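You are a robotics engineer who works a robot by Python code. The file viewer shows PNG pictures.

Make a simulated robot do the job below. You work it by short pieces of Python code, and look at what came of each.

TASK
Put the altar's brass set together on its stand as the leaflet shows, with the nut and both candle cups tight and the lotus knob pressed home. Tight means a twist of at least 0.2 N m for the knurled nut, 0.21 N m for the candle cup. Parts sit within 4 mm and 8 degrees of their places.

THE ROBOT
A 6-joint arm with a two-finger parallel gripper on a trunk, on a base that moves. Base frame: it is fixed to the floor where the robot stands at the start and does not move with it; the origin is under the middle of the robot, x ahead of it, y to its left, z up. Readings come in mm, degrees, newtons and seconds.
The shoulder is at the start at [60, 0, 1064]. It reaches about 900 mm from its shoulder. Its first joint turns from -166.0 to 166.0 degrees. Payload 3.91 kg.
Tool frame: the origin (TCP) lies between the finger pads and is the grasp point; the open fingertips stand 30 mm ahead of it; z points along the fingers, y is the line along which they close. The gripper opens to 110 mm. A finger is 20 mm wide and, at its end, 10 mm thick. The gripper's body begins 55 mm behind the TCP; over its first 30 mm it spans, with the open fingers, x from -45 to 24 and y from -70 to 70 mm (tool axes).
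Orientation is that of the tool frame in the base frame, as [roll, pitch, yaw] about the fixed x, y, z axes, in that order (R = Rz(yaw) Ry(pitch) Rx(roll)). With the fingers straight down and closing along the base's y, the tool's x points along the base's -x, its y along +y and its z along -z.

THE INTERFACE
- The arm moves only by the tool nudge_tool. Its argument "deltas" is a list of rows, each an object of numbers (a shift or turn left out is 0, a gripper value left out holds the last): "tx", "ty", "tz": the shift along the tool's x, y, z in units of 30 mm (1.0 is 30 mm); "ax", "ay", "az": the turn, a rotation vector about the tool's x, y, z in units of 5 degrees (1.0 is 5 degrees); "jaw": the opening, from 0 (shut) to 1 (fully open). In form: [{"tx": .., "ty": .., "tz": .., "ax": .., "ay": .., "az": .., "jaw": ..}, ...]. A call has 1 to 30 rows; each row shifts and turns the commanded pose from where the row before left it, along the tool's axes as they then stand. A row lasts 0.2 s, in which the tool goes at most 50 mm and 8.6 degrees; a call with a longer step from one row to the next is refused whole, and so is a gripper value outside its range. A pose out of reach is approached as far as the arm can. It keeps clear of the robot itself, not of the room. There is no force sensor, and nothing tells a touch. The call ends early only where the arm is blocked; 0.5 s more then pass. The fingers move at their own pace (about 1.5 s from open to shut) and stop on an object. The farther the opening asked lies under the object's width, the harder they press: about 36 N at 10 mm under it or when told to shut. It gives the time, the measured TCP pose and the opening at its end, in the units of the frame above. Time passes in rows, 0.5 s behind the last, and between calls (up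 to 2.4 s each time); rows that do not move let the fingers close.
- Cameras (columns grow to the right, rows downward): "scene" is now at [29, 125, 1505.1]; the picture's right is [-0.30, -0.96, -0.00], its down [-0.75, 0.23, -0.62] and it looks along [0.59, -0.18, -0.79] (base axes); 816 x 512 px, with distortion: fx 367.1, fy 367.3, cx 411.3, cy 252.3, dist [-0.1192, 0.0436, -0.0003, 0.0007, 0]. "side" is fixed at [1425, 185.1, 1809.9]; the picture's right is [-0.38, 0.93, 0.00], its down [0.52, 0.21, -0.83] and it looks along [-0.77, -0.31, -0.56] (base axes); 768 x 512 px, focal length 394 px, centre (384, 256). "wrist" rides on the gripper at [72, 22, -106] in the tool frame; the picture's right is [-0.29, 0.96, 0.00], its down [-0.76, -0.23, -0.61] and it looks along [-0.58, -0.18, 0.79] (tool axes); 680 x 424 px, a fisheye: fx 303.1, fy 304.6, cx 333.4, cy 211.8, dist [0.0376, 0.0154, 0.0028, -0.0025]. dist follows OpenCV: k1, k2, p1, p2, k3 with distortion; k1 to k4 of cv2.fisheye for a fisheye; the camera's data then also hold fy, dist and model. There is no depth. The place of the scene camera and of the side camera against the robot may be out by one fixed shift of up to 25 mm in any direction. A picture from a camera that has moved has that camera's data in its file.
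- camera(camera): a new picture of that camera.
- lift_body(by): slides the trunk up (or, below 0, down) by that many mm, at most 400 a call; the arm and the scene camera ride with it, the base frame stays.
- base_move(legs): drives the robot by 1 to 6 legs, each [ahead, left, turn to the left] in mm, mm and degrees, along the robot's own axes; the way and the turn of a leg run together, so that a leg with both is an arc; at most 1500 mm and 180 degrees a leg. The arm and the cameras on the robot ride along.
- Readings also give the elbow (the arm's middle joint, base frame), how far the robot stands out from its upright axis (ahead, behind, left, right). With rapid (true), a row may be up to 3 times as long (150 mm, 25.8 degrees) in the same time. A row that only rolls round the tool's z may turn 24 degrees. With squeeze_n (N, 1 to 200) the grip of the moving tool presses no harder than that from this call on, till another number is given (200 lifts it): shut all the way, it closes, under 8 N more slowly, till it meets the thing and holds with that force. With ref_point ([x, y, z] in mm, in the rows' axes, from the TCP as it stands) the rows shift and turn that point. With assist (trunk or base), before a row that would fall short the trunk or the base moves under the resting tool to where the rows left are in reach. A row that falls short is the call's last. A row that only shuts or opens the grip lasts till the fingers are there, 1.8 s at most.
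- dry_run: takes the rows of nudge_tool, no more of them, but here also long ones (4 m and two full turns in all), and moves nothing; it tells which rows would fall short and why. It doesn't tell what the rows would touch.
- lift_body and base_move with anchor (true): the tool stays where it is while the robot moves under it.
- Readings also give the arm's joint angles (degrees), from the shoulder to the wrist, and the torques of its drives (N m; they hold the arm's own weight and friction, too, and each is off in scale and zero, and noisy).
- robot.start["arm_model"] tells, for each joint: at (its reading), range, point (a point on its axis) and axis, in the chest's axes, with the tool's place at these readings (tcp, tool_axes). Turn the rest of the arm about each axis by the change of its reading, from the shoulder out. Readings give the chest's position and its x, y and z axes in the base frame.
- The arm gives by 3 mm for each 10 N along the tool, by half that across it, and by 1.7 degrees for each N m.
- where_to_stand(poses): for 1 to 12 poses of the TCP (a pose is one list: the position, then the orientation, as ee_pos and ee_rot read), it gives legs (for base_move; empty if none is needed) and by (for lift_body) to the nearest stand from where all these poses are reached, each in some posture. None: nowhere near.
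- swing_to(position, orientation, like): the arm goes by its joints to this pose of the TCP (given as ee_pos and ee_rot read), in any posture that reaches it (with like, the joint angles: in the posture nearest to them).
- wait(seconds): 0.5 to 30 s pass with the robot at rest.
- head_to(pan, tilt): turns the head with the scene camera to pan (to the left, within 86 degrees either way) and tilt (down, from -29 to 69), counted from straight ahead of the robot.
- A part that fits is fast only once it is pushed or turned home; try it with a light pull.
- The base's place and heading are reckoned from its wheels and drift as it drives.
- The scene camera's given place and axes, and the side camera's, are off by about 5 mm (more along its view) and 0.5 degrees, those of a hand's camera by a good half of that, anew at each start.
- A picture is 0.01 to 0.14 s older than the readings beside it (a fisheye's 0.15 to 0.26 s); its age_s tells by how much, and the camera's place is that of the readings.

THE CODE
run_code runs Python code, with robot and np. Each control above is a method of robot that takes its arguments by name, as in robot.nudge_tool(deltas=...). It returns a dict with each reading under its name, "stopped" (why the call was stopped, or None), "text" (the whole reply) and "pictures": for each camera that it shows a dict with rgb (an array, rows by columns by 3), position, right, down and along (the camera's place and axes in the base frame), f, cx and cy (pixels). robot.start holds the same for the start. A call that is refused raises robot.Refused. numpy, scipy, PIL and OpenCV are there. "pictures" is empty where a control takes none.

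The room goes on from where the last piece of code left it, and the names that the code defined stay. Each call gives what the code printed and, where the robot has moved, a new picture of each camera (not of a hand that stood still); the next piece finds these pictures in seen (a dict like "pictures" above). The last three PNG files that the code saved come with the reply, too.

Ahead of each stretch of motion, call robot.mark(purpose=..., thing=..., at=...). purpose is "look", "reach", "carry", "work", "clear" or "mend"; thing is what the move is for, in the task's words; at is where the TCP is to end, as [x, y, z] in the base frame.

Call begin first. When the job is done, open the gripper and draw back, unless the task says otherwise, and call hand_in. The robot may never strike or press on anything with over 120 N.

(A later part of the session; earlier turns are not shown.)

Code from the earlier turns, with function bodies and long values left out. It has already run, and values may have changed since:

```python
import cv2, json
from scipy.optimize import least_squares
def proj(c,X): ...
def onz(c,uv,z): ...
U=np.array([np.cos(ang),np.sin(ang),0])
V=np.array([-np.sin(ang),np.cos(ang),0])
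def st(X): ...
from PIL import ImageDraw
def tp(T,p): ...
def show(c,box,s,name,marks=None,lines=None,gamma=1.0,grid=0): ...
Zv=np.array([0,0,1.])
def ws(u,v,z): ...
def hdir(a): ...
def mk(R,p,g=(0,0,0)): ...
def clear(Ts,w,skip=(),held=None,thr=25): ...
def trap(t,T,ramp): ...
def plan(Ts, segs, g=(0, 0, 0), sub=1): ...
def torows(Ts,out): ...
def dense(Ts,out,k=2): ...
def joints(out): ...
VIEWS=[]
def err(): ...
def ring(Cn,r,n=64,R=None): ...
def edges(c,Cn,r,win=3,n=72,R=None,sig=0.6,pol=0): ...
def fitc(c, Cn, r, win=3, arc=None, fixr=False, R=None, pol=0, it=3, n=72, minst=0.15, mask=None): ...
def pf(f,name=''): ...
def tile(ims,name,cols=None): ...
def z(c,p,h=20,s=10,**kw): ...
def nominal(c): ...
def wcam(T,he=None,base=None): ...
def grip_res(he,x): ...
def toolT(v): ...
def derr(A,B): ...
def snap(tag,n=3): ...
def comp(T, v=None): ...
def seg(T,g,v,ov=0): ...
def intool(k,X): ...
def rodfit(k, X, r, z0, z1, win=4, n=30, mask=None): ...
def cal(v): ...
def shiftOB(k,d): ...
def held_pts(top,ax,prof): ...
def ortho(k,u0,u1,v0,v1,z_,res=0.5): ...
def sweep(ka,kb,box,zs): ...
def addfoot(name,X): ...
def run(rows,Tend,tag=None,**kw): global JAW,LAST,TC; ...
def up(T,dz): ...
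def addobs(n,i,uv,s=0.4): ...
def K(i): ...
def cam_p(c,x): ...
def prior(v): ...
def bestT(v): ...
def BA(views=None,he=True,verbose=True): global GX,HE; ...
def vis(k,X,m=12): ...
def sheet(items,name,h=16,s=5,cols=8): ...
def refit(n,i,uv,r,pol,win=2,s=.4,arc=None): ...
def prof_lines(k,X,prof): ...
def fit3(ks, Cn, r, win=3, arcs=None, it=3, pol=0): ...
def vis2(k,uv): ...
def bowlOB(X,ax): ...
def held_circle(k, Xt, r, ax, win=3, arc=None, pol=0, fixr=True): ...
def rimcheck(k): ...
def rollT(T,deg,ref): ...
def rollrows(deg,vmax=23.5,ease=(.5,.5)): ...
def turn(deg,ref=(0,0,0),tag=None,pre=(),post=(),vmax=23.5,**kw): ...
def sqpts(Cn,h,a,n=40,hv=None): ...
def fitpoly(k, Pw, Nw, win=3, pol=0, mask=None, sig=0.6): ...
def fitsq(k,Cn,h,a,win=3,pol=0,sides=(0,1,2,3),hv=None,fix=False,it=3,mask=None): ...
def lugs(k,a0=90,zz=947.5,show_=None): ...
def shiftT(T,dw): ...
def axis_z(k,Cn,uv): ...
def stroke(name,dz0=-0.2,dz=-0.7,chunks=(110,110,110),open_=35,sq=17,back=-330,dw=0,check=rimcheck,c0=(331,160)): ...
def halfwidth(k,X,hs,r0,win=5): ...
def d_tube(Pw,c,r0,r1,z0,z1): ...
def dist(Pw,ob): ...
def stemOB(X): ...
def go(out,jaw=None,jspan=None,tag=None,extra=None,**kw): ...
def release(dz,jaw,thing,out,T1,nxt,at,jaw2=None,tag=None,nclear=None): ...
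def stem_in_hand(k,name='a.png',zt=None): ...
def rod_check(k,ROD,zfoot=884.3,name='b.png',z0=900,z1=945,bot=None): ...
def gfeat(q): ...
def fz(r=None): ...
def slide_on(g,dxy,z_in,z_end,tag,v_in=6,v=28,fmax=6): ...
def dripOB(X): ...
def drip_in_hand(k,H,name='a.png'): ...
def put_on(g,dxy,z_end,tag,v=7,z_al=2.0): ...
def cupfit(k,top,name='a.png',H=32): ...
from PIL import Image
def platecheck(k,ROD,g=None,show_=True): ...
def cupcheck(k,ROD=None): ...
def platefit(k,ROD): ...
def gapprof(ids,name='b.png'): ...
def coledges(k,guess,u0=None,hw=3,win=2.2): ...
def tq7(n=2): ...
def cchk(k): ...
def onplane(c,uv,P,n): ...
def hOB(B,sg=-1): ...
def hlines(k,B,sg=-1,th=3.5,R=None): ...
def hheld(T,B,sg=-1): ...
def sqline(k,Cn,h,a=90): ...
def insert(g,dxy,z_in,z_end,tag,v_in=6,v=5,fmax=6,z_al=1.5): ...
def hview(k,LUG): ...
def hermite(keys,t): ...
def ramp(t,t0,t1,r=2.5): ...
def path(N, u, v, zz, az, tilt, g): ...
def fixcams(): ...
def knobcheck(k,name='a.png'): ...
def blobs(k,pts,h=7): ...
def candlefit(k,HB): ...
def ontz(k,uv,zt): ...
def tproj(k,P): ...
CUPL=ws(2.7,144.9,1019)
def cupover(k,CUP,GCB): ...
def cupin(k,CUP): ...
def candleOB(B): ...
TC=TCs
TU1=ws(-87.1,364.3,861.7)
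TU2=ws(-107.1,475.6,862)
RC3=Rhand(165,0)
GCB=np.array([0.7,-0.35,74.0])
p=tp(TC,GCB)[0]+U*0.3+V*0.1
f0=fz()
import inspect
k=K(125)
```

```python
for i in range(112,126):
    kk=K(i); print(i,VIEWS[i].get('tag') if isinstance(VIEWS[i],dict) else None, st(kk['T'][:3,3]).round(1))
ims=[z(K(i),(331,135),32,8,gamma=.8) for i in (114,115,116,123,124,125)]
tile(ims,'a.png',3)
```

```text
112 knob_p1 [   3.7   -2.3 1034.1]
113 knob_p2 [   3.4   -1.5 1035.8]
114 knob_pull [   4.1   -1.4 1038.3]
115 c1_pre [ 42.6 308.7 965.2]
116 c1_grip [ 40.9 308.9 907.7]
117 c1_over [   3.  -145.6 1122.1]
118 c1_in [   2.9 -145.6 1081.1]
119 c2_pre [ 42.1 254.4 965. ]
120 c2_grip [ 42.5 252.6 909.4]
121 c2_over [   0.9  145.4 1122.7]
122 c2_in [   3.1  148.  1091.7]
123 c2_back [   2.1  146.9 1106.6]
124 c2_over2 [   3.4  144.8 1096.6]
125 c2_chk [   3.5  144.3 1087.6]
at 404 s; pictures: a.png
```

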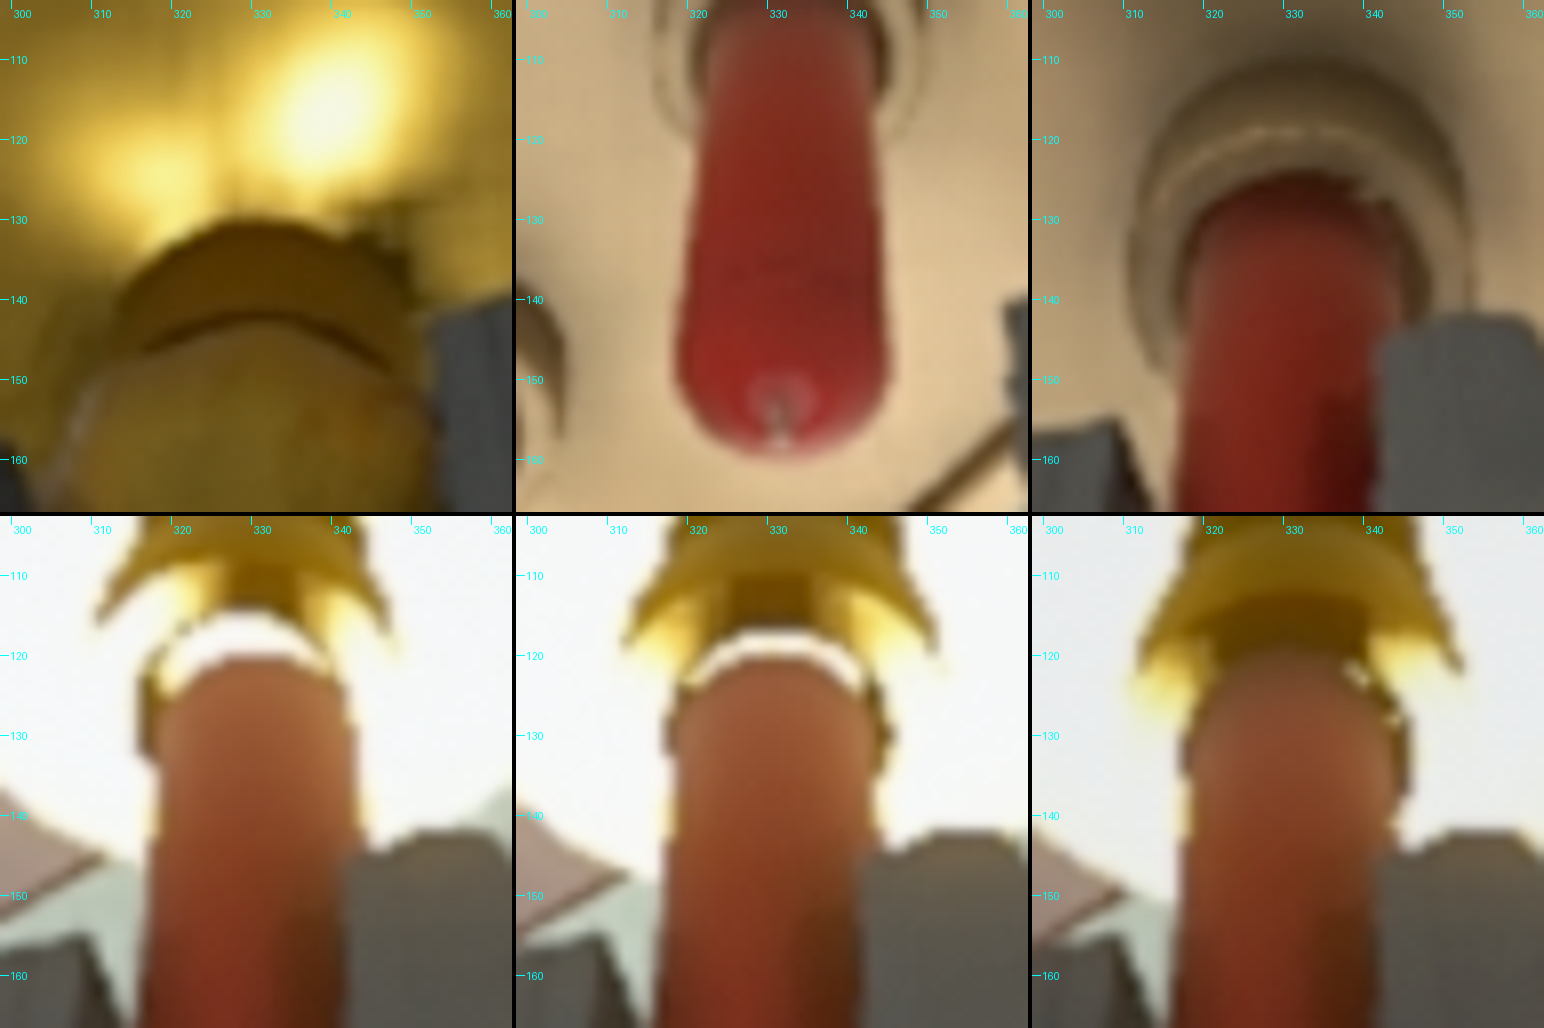

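```python
def tring(k,c,r,n=60):
    a=np.linspace(0,2*np.pi,n); P=np.array(c)+np.c_[r*np.cos(a),r*np.sin(a),0*a]
    return proj(k,tp(k['T'],P))
ims=[]
for i in (122,123,124,125):
    kk=K(i)
    fp=fitc(kk,CUPL*[1,1,0]+Zv*972,37.5,win=3,arc=[(160,20)]); c=intool(kk,kk['position']+(fp['C']-kk['position'])*37.8/fp['r'])
    ct=c-[0,0,47.5]; print(i,c.round(2),ct.round(2))
    ims.append(z(kk,(331,130),28,9,gamma=.8,lines=[tring(kk,ct,8.5),tring(kk,ct,13.75),tring(kk,GCB,7.5)]))
for i in (117,118):
    kk=K(i); ims.append(z(kk,(331,130),28,9,gamma=.8))
tile(ims,'a.png',3)
```

```text
122 [  0.55  -2.4  118.23] [ 0.55 -2.4  70.73]
123 [ -1.19  -2.23 132.65] [-1.19 -2.23 85.15]
124 [  1.28   1.42 116.54] [ 1.28  1.42 69.04]
125 [  1.15   0.62 115.48] [ 1.15  0.62 67.98]
at 404 s; pictures: a.png
```

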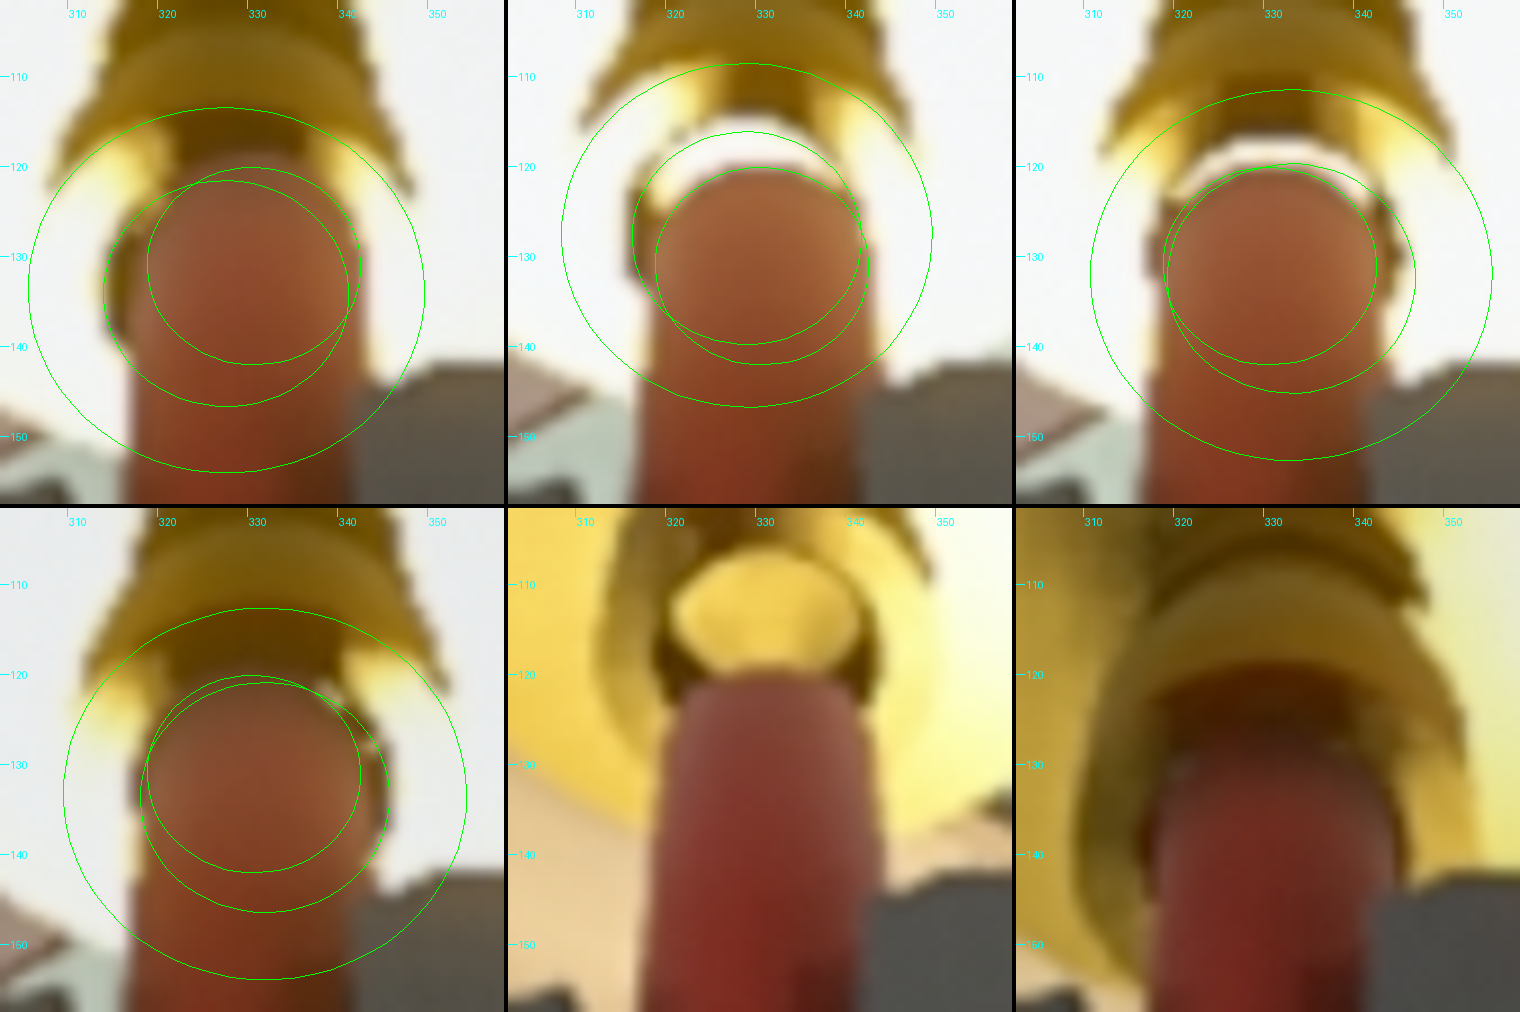

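```python
p=st(tp(TC,GCB)[0])
robot.mark(purpose='carry',thing='candle',at=mk(RC3,ws(p[0]-0.4,p[1]+0.8,1000),GCB)[:3,3].tolist())
go(plan(TC,[(ws(p[0]-0.4,p[1]+0.8,1007),None,3,0)],GCB),extra=[]); print(fz(),err())
if fz()<6.5:
    k=go(plan(TC,[(ws(p[0]-0.4,p[1]+0.8,1000),None,4,0)],GCB),tag='c2_in2'); print(fz(),err())
else: k=snap('c2_jam2')
cupin(k,CUPL)
```

```text
t 405.3 stopped None w 14.6 err ([-0.45, 2.5, -0.4], [-0.46, -0.19, 0.3]) q [-21.5, 34.4, 0.0, 66.7, -0.5, 78.8, 36.6] tq [-0.87, -15.22, 0.0, -6.39, 0.85, 0.31, 0.12] chest [185.9, -85.6, 1064.0]
3.3 ([-0.45, 2.5, -0.4], [-0.46, -0.19, 0.3])
t 406.4 stopped None w 14.6 err ([-0.56, -0.06, 1.3], [-0.46, -0.19, 0.5]) q [-21.6, 34.6, 0.0, 67.5, -0.5, 77.7, 36.6] tq [-0.99, -14.54, -0.04, -4.8, 0.96, 0.37, 0.14] chest [185.7, -85.6, 1064.1]
 view 126 c2_in2 cam-cmd ([0.3, 2.12, 2.12], [-0.62, -0.43, 0.48])
4.7 ([-0.56, -0.06, 1.3], [-0.46, -0.19, 0.5])
cup top [ 0.8  -0.15 58.64] [ 1.85  0.2  56.16] [330.83 141.03] 13.59 0.11
plate [  1.73   0.38 102.54] [331.67 114.58] 37.91
([0.26, 0.06, 1.18], [-0.54, -0.31, 0.49]) cmd [   2.6   144.34 1000.  ] Fz 4.7
at 406 s; pictures: scene, wrist, side, a.png
```

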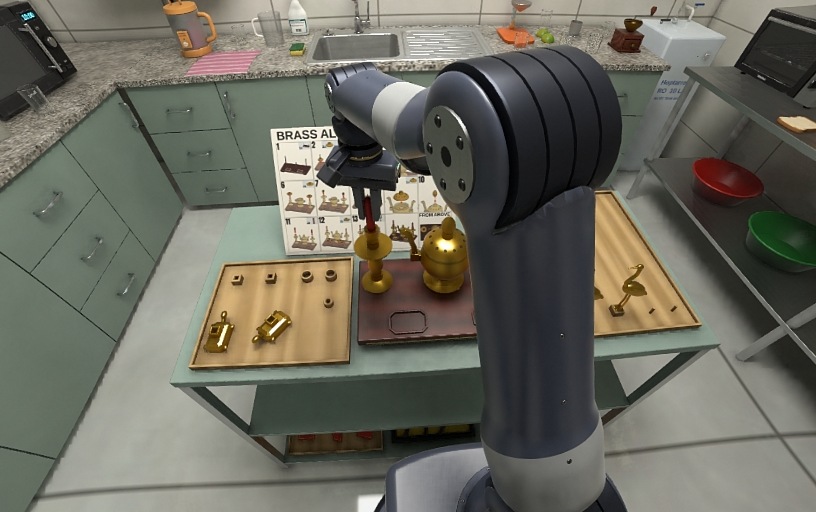

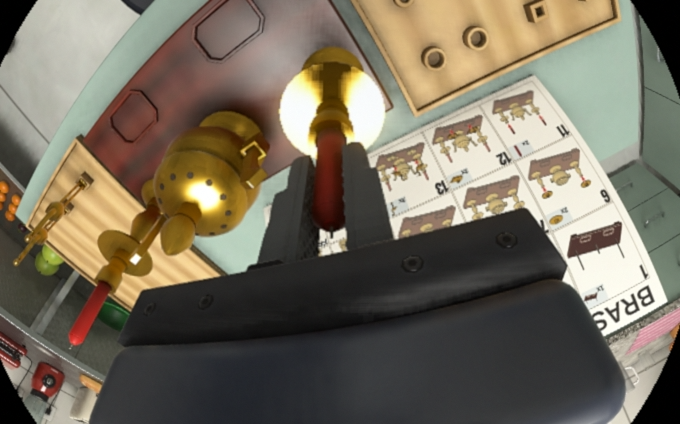

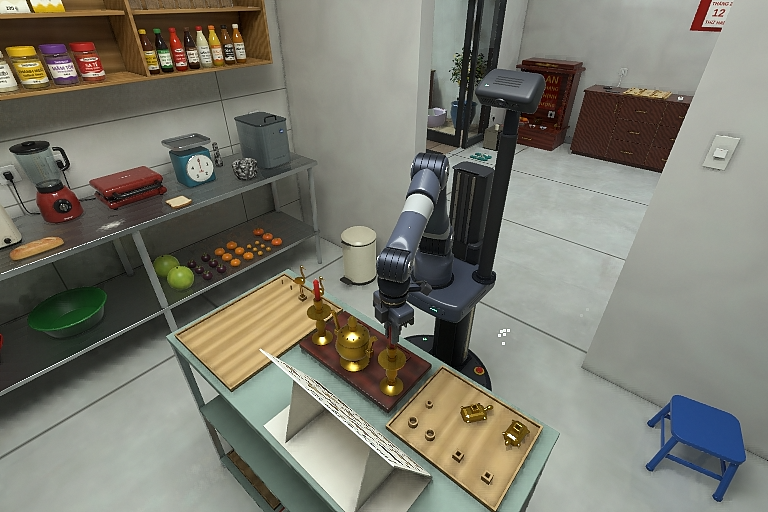

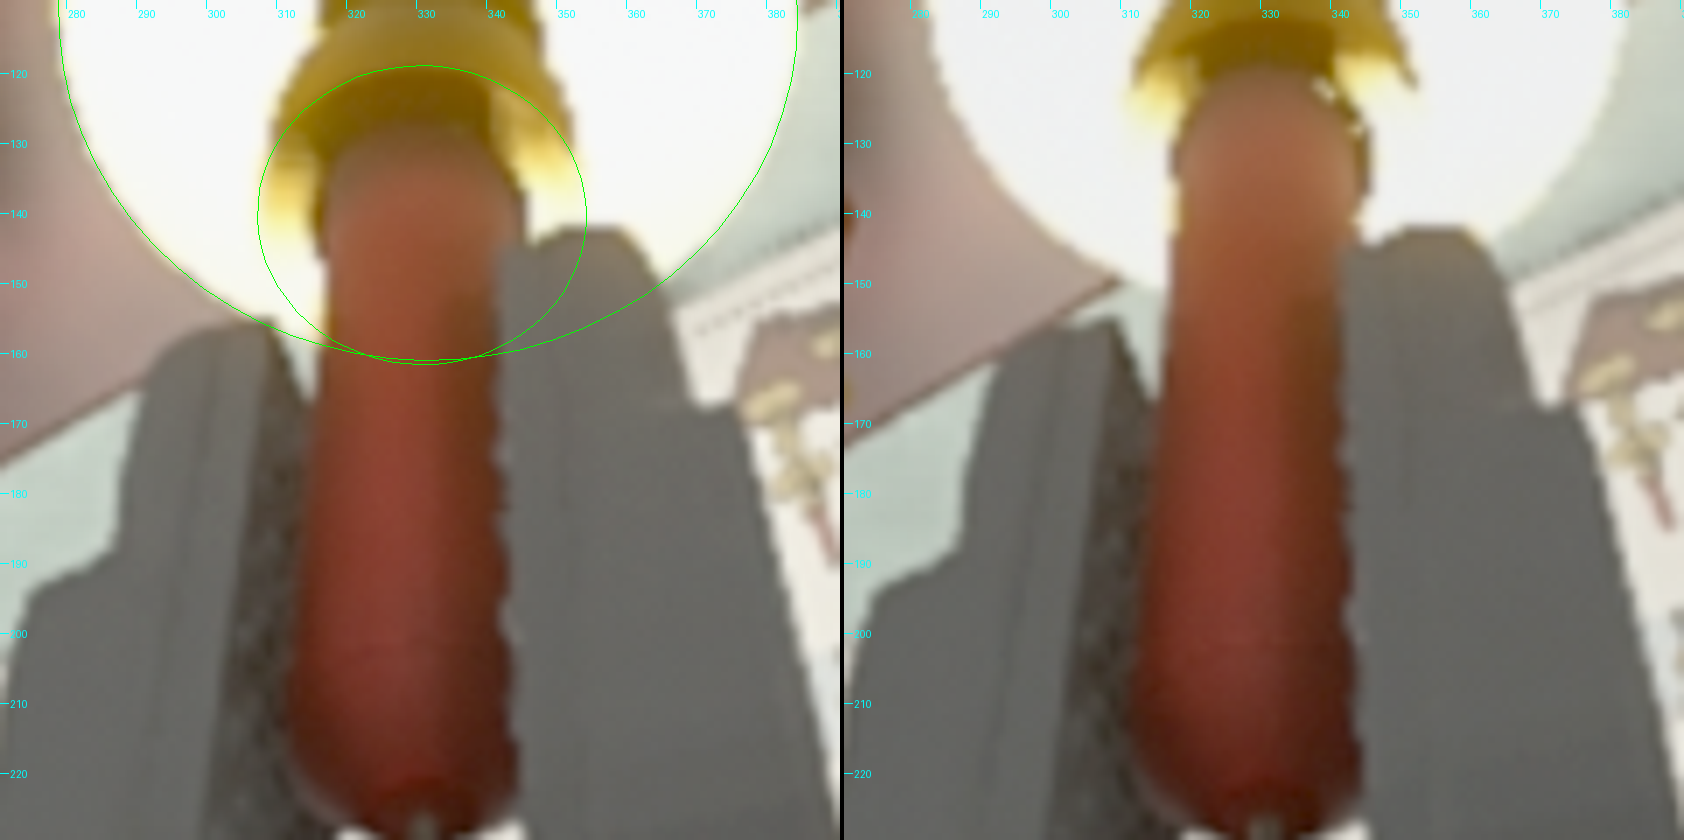

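```python
RL0=ws(-100,85,854.5); RR0=ws(-100,-85,854.5)
for i in range(len(VIEWS)):
    kk=K(i)
    s=''
    for nm,P in (('L',RL0),('R',RR0),('t1',TU1),('t2',TU2)):
        uv=proj(kk,np.atleast_2d(P))[0]; d=np.linalg.norm(P-kk['position'])
        if 20<uv[0]<660 and 15<uv[1]<200 and d<330 and (P-kk['position'])@kk['along']>0: s+=' %s(%d,%d d%d)'%(nm,uv[0],uv[1],d)
    if s: print(i,VIEWS[i].get('tag'),s)
```

```text
1 foot1_pre  R(569,37 d284)
4 foot1_on  R(386,46 d314)
9 foot2_on  L(272,84 d325)
10 foot2_down  L(213,50 d219) R(64,136 d324)
13 ped_beside  R(508,31 d301)
14 ped_on  R(446,27 d254)
18 bowl_above  L(459,172 d314)
19 bowl_on  L(465,178 d305)
20 bowl_down  L(469,184 d292)
21 bowl_down2  L(469,183 d292)
24 nut_above  R(456,154 d308)
25 nut_on  R(465,167 d289)
26 nut_on2  R(467,170 d282)
27 nut_on3  R(470,174 d279)
28 nut_press  R(470,174 d279)
32 nut_regrip  R(470,178 d278)
35 nut_regrip2  R(470,177 d277)
36 nut_t5  L(502,102 d258)
37 nut_t6  R(183,161 d273)
39 nut_regrip3  R(470,178 d276)
40 nut_t8  L(503,102 d257)
41 nut_t9  R(182,162 d273)
43 nut5_regrip  R(471,178 d276)
44 nut5_t  L(503,102 d256)
45 nut5_t  R(182,163 d272)
53 stem1_down  t1(602,119 d317)
62 cupA_pre  L(591,110 d257) t1(189,150 d204)
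63 cupA_grip  L(637,142 d227) t1(154,196 d169)
79 cupA_tight3  L(214,42 d301)
80 cupB_pre  t1(147,46 d178)
94 h1_pre  t2(116,86 d271)
95 h1_grip  t2(68,111 d230)
96 h1_over  R(247,162 d318)
97 h1_in  R(239,169 d294)
98 h1_seat  R(238,170 d292)
99 h1_seat2  R(240,171 d292)
100 h2_pre  t2(159,176 d268)
102 h2_over  L(451,123 d304)
103 h2_in  L(460,125 d277)
111 knob_in  R(208,27 d312)
112 knob_p1  R(206,27 d308)
113 knob_p2  R(206,27 d309)
114 knob_pull  R(207,27 d312)
at 406 s; pictures: none, as the robot has not moved
```

```python
def rect(k,Cn,hu,hv,s=6,gamma=.6,lines=None,az=0,label=None,grid=10):
    # bird's eye view about Cn on its plane; up = direction az, left = az+90
    e1=hdir(az); e2=hdir(az+90); a=np.arange(hu,-hu,-1/s)-.5/s; b=np.arange(hv,-hv,-1/s)-.5/s
    P=np.array(Cn)+a[:,None,None]*e1+b[None,:,None]*e2; uv=proj(k,P.reshape(-1,3)).reshape(len(a),len(b),2).astype(np.float32)
    im=cv2.remap(k['rgb'],uv[...,0],uv[...,1],cv2.INTER_CUBIC); im=(255*(im/255.)**gamma).astype(np.uint8); im=Image.fromarray(im); d=ImageDraw.Draw(im)
    def f(X):
        X=np.atleast_2d(X); o=np.array(k['position']); X=o+(X-o)*((Cn[2]-o[2])/(X[:,2]-o[2]))[:,None]; D=X-Cn
        return [((hv-y)*s,(hu-x)*s) for x,y in zip(D@e1,D@e2)]
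    for g_ in range(-200,201,grid):
        if abs(g_)<hv: X=(hv-g_)*s; d.line([(X,0),(X,8)],fill=(0,255,255)); d.text((X+2,8),str(g_),fill=(0,255,255))
        if abs(g_)<hu: Y=(hu-g_)*s; d.line([(0,Y),(8,Y)],fill=(0,255,255)); d.text((10,Y-5),str(g_),fill=(0,255,255))
    cols=[(0,255,0),(255,0,255),(0,200,255),(255,60,60),(255,255,255)]
    for L in (lines or []):
        ci=0
        if isinstance(L,tuple): L,ci=L
        d.line(f(L),fill=cols[ci])
    if label is not None: d.text((im.width-60,im.height-14),str(label),fill=(255,255,0))
    return im
tile([rect(K(i),RL0,42,55,4.5,label=i) for i in (10,62,79,103,36,126)]+[rect(K(i),RR0,42,55,4.5,label=i) for i in (4,14,37,97,112,118)],'a.png',3)
```

```text
at 406 s; pictures: a.png
```

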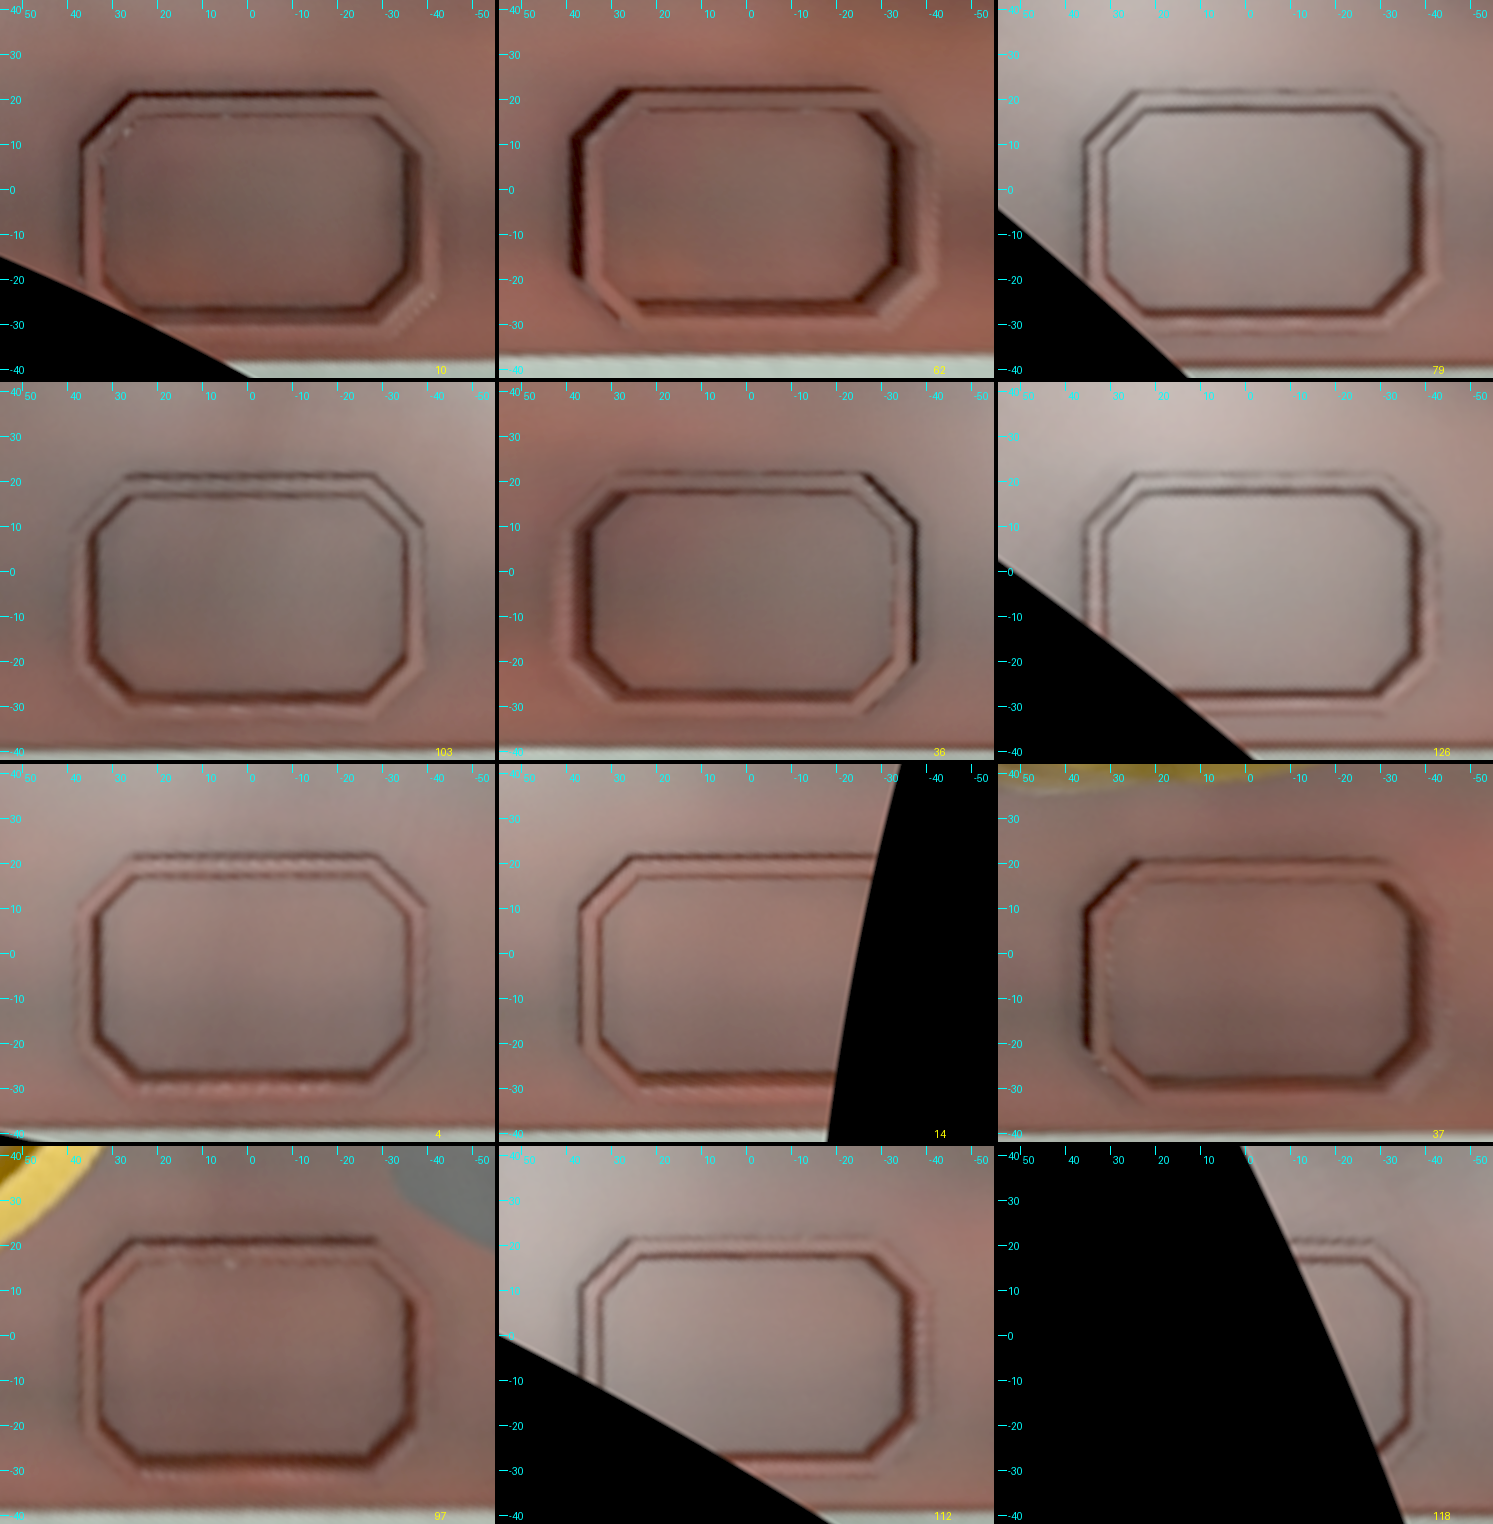

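```python
tile([rect(K(i),TU1,55,42,5,az=143.8,label=i) for i in (62,63,80,94)]+[rect(K(i),TU2,55,42,5,az=-3.3,label=i) for i in (94,95,100,101)],'a.png',4)
ims=[]
for i,P in ((62,TU1),(63,TU1),(80,TU1),(94,TU2),(95,TU2),(100,TU2)):
    kk=K(i); ims.append(z(kk,proj(kk,P-Zv*15)[0],85,3,gamma=.6))
tile(ims,'b.png',3)
```

```text
at 406 s; pictures: a.png, b.png
```

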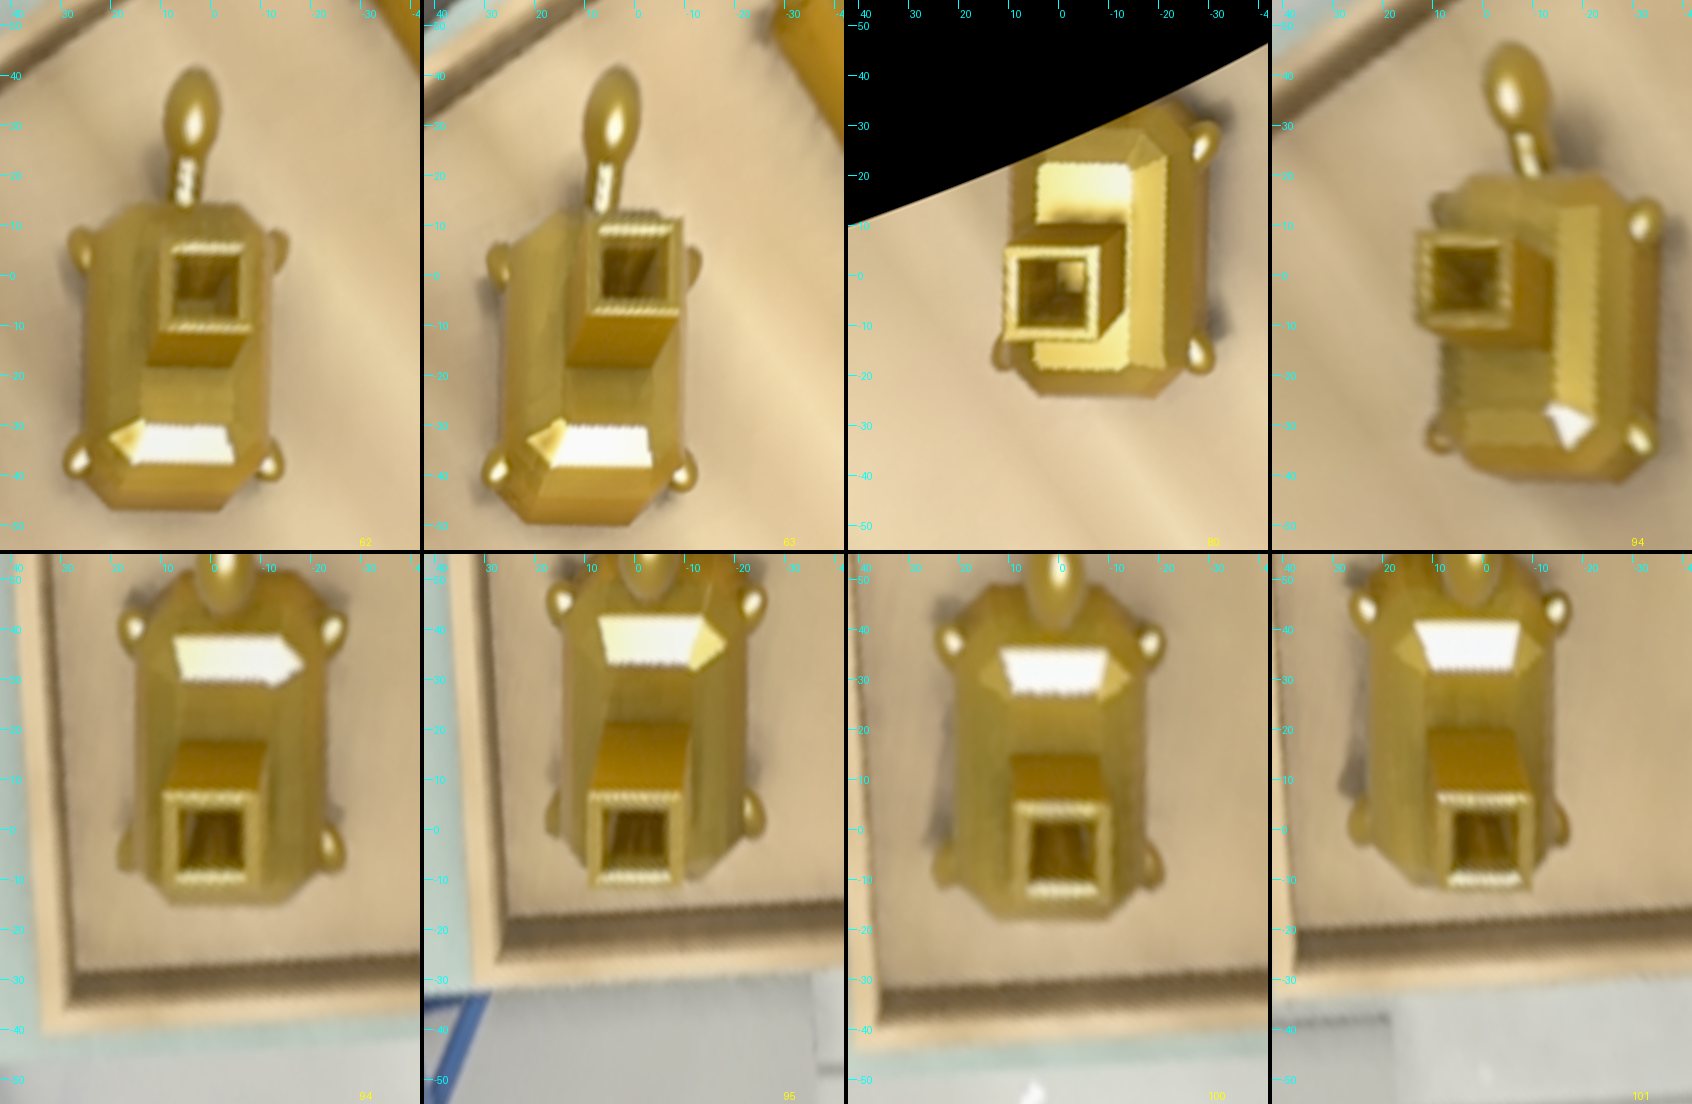

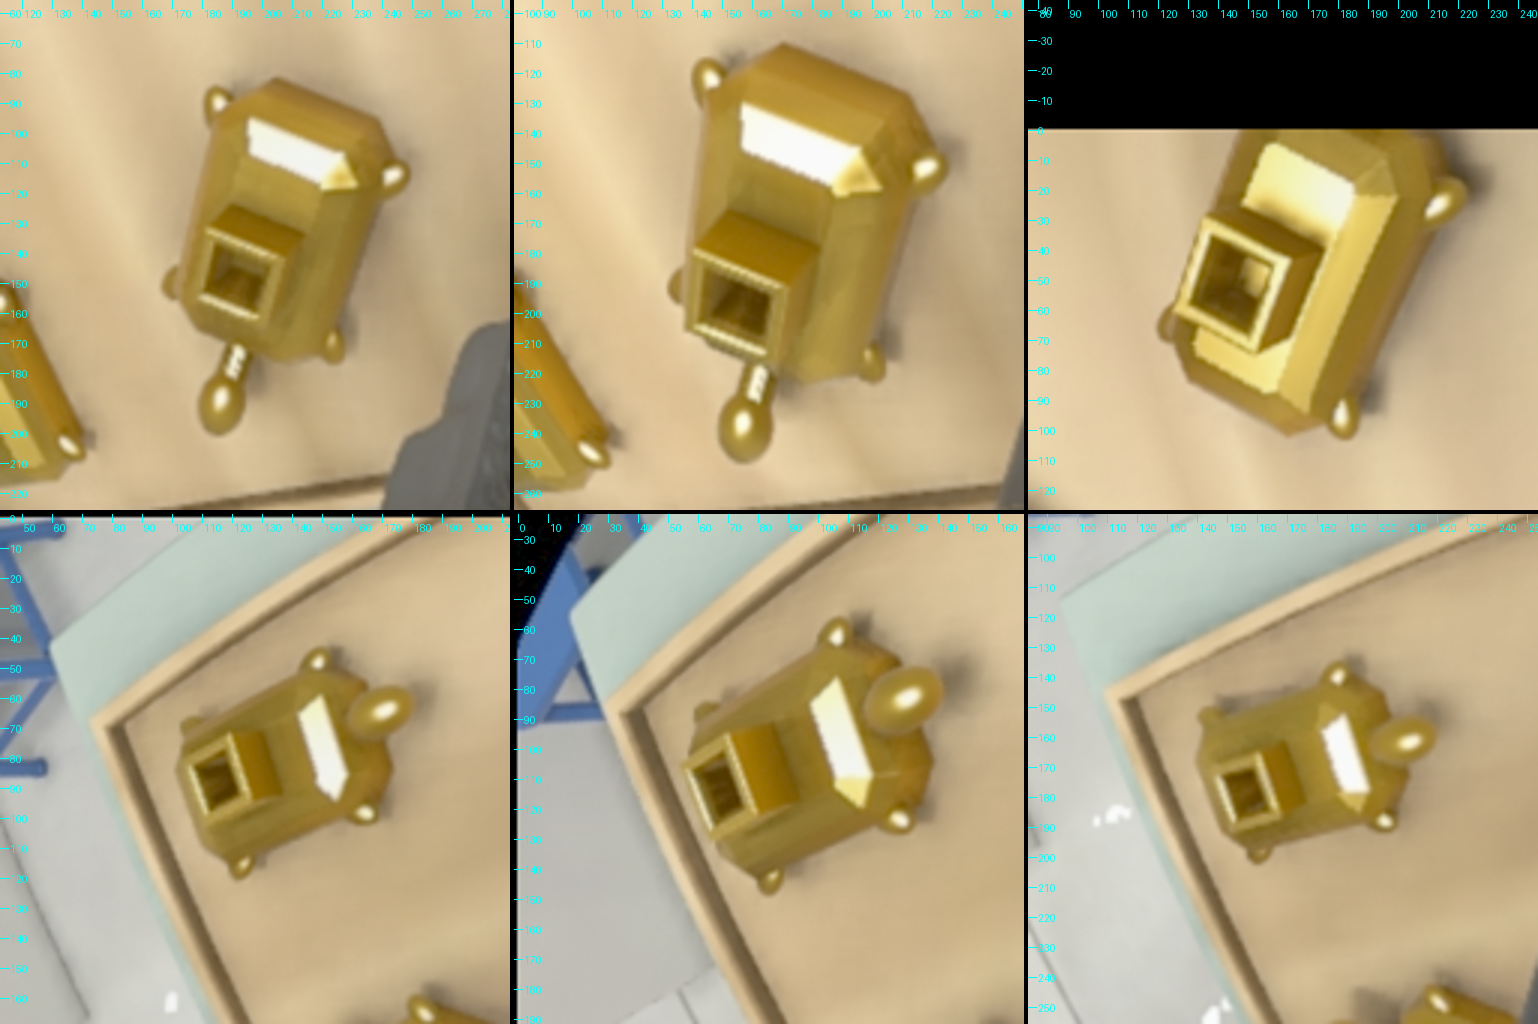

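```python
def fitsq3(ks,Cn,h,a,win=3,pol=0,sides=None,hv=None,it=4,fixz=False):
    x=np.r_[Cn,a,h,(h if hv is None else hv)]; sq=hv is None
    for n_ in range(it):
        E=[]
        for j,k in enumerate(ks):
            Pw=[];Nw=[];SD=[]
            for sd in (sides[j] if sides else range(4)):
                n=hdir(x[3]+90*sd);t=hdir(x[3]+90*sd+90); hh,ll=(x[4],x[5]) if sd%2==0 else (x[5],x[4])
                for q in np.linspace(-.6,.6,9): Pw.append(x[:3]+n*hh+t*ll*q);Nw.append(n);SD.append(sd)
            Pw,Nw,SD=map(np.array,(Pw,Nw,SD)); d,w=fitpoly(k,Pw,Nw,win if n_==0 else 1.8,pol); m=w>.15
            E.append((k,proj(k,(Pw+Nw*d[:,None])[m]),SD[m]))
        z0=x[2]
        def f(y):
            o=[]
            for k,e,SD in E:
                X=np.atleast_2d(onz(k,e,z0 if fixz else y[2]))-y[:3]
                o.append(np.array([X[i]@hdir(y[3]+90*sd)-(y[4] if (sd%2==0 or sq) else y[5]) for i,sd in enumerate(SD)]))
            return np.r_[np.concatenate(o),(y-x)*.003]
        s=least_squares(f,x,loss='cauchy',f_scale=.2); x=s.x
        if sq: x[5]=x[4]
    print('sq3',st(x[:3]).round(2),'a %.1f h %.2f %.2f mad %.2f'%(x[3],x[4],x[5],np.median(np.abs(s.fun[:-6]))))
    return x
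x1=fitsq3([K(i) for i in (62,63,80,94)],TU1+Zv*3+hdir(143.8)*-2.5+hdir(233.8)*1.5,6.3,143.8,pol=1)
x2=fitsq3([K(i) for i in (94,95,100,101)],TU2+Zv*3+hdir(-3.3)*-.5,6.3,-3.3,pol=1)
x1o=fitsq3([K(i) for i in (62,63,80,94)],x1[:3],8.8,x1[3],win=2)
x2o=fitsq3([K(i) for i in (94,95,100,101)],x2[:3],8.8,x2[3],win=2)
tile([rect(K(i),x1[:3],20,20,10,az=x1[3],label=i,lines=[sqpts(x1[:3],x1[4],x1[3]),(sqpts(x1o[:3],x1o[4],x1o[3]),1)]) for i in (62,63,80,94)]+[rect(K(i),x2[:3],20,20,10,az=x2[3],label=i,lines=[sqpts(x2[:3],x2[4],x2[3]),(sqpts(x2o[:3],x2o[4],x2o[3]),1)]) for i in (94,95,100,101)],'a.png',4)
```

```text
sq3 [-86.03 362.14 864.76] a 143.6 h 6.53 6.53 mad 0.24
sq3 [-107.68  475.13  863.54] a -3.4 h 6.42 6.42 mad 0.16
sq3 [-86.12 361.57 864.96] a 142.7 h 9.13 9.13 mad 0.17
sq3 [-108.11  475.11  863.1 ] a -3.8 h 9.61 9.61 mad 0.18
at 406 s; pictures: a.png
```

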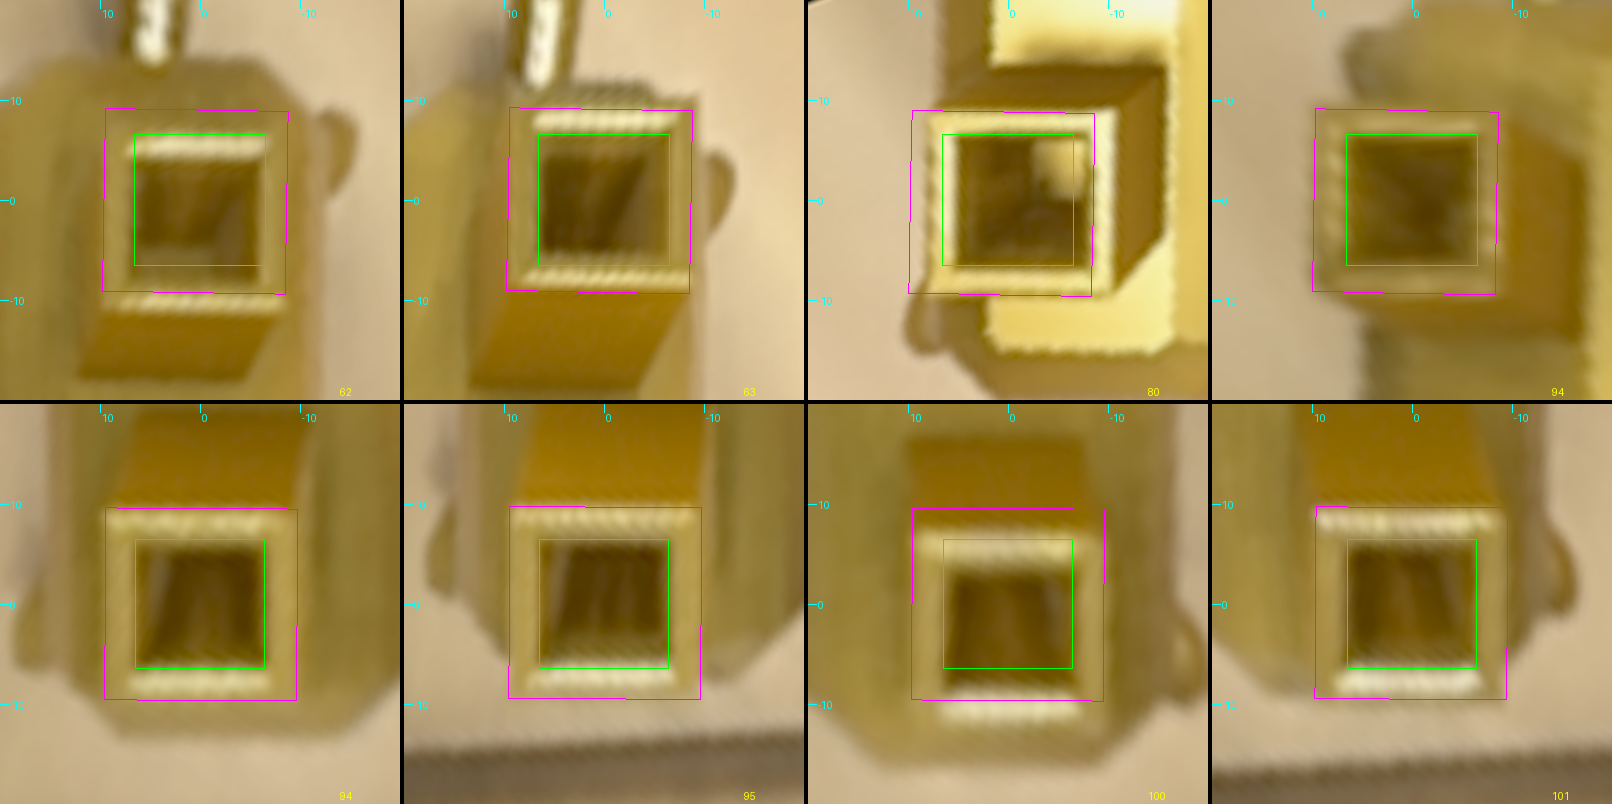

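```python
def octa(Cn,a,hl,hw,c):
    e1=hdir(a);e2=hdir(a+90); q=[(hl,hw-c),(hl-c,hw),(-hl+c,hw),(-hl,hw-c),(-hl,-hw+c),(-hl+c,-hw),(hl-c,-hw),(hl,-hw+c),(hl,hw-c)]
    return np.array([Cn+e1*(p0[0]+(p1[0]-p0[0])*t)+e2*(p0[1]+(p1[1]-p0[1])*t) for p0,p1 in zip(q[:-1],q[1:]) for t in np.linspace(0,1,6)])
ims=[]
for i,x in ((63,x1),(80,x1),(94,x1),(94,x2),(95,x2),(101,x2)):
    kk=K(i); fo=fitsq(kk,x[:3]*[1,1,0]+Zv*864,9.4,x[3],win=4); C0=fo['C']*[1,1,0]+Zv*828; print(i,st(fo['C']).round(1),round(fo['r'],2),round(fo['a'],1), st(kk['position']).round(0))
    ims.append(rect(kk,C0,62,42,6,az=x[3],label=i,lines=[octa(C0,x[3],32,21,8),(sqpts(fo['C'],fo['r'],fo['a']),1),(sqpts(fo['C']-Zv*14,fo['r'],fo['a']),2)]))
tile(ims,'a.png',3)
```

```text
63 [-86.6 361.1 864. ] 7.96 143.0 [-25. 259. 979.]
80 [-85. 363. 864.] 8.93 143.1 [ -92.  460. 1013.]
94 [-84.5 362.  864. ] 8.0 142.2 [  66.  428. 1065.]
94 [-105.7  476.4  864. ] 7.94 -3.3 [  66.  428. 1065.]
95 [-105.1  476.3  864. ] 7.94 -3.3 [  66.  437. 1010.]
101 [-105.7  473.7  864. ] 7.92 -4.2 [  66.  500. 1014.]
at 406 s; pictures: a.png
```

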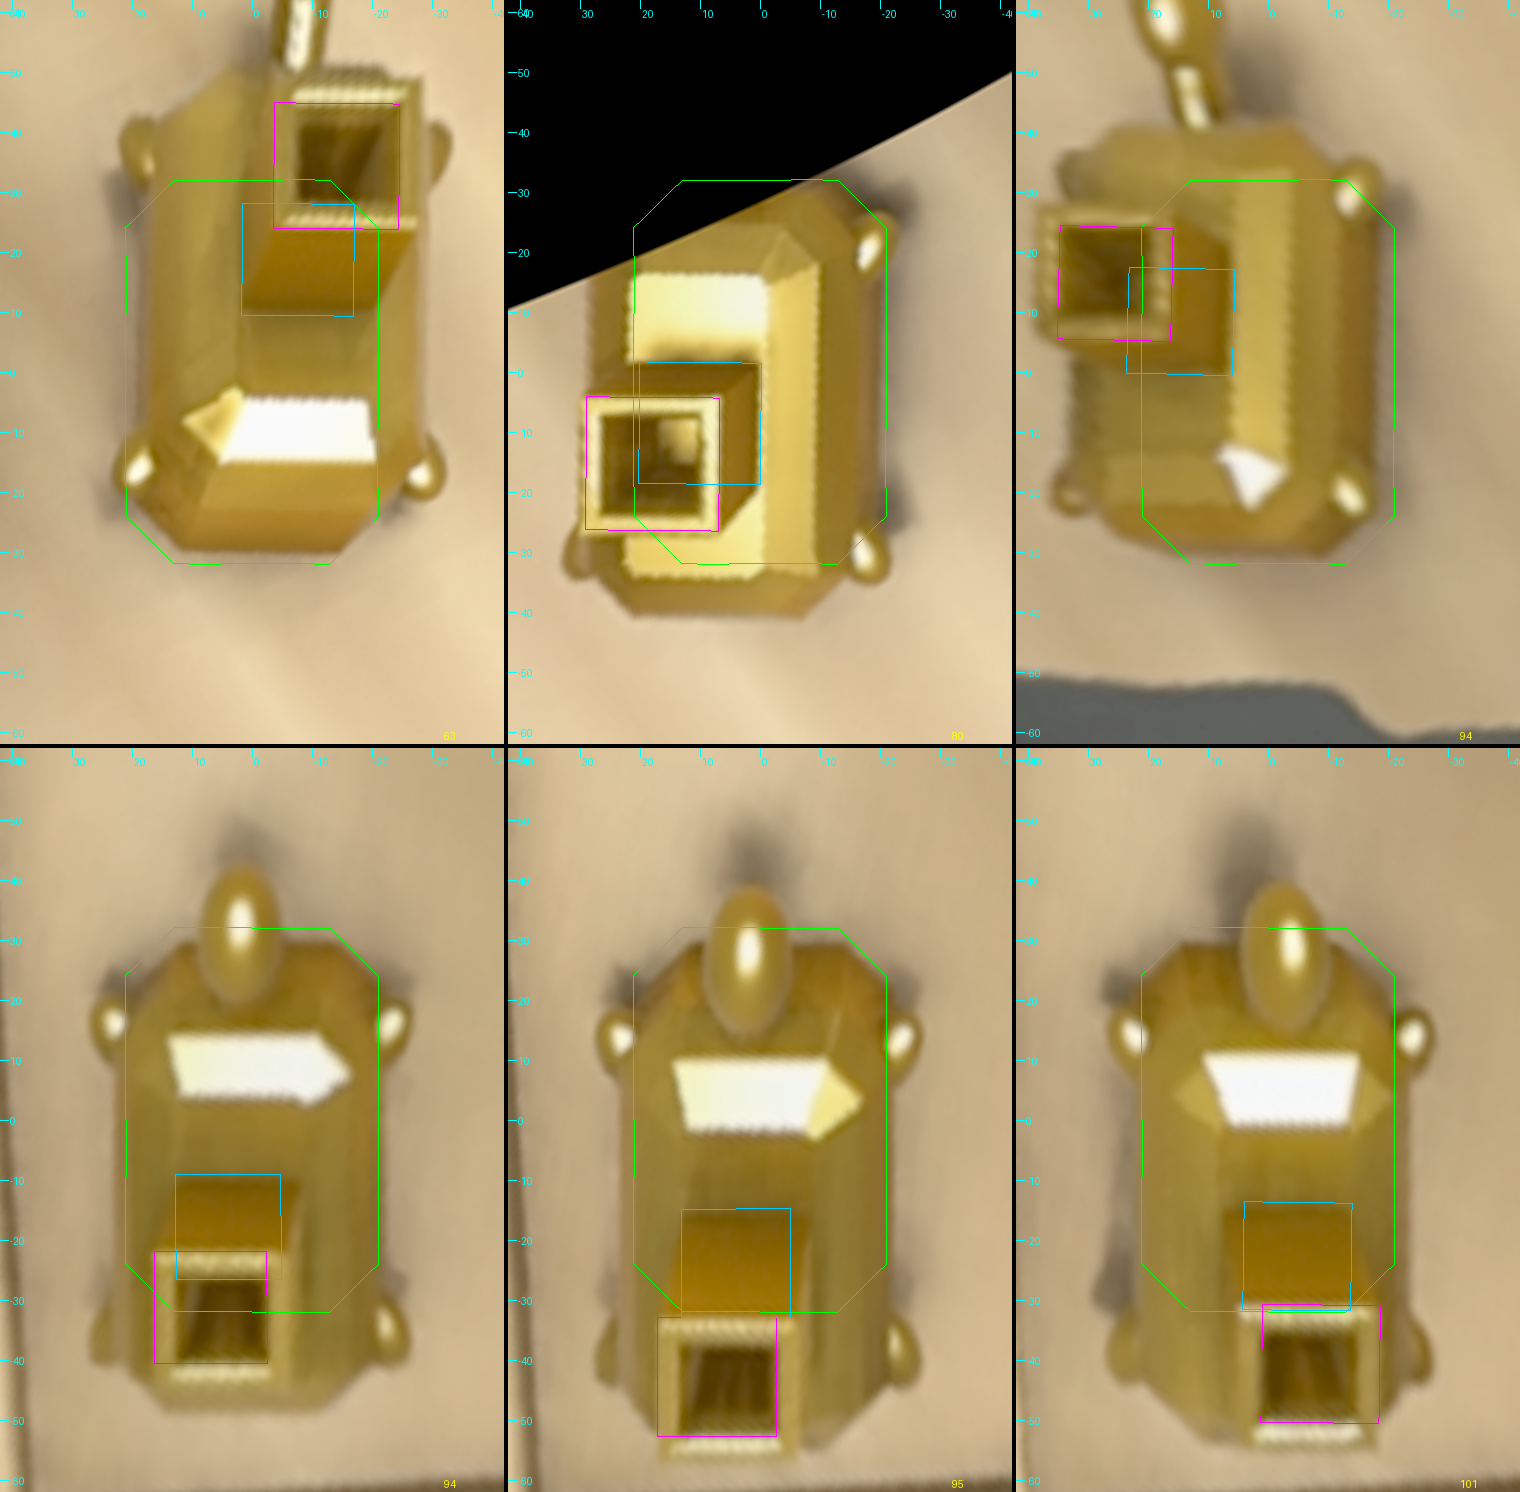

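```python
ims=[]
for i in (103,107,110,120):
    kk=K(i); ims.append(show(kk,None,1.2,None).rotate(180))
tile(ims,'a.png',2)
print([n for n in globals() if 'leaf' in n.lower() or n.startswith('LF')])
```

```text
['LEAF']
at 406 s; pictures: a.png
```

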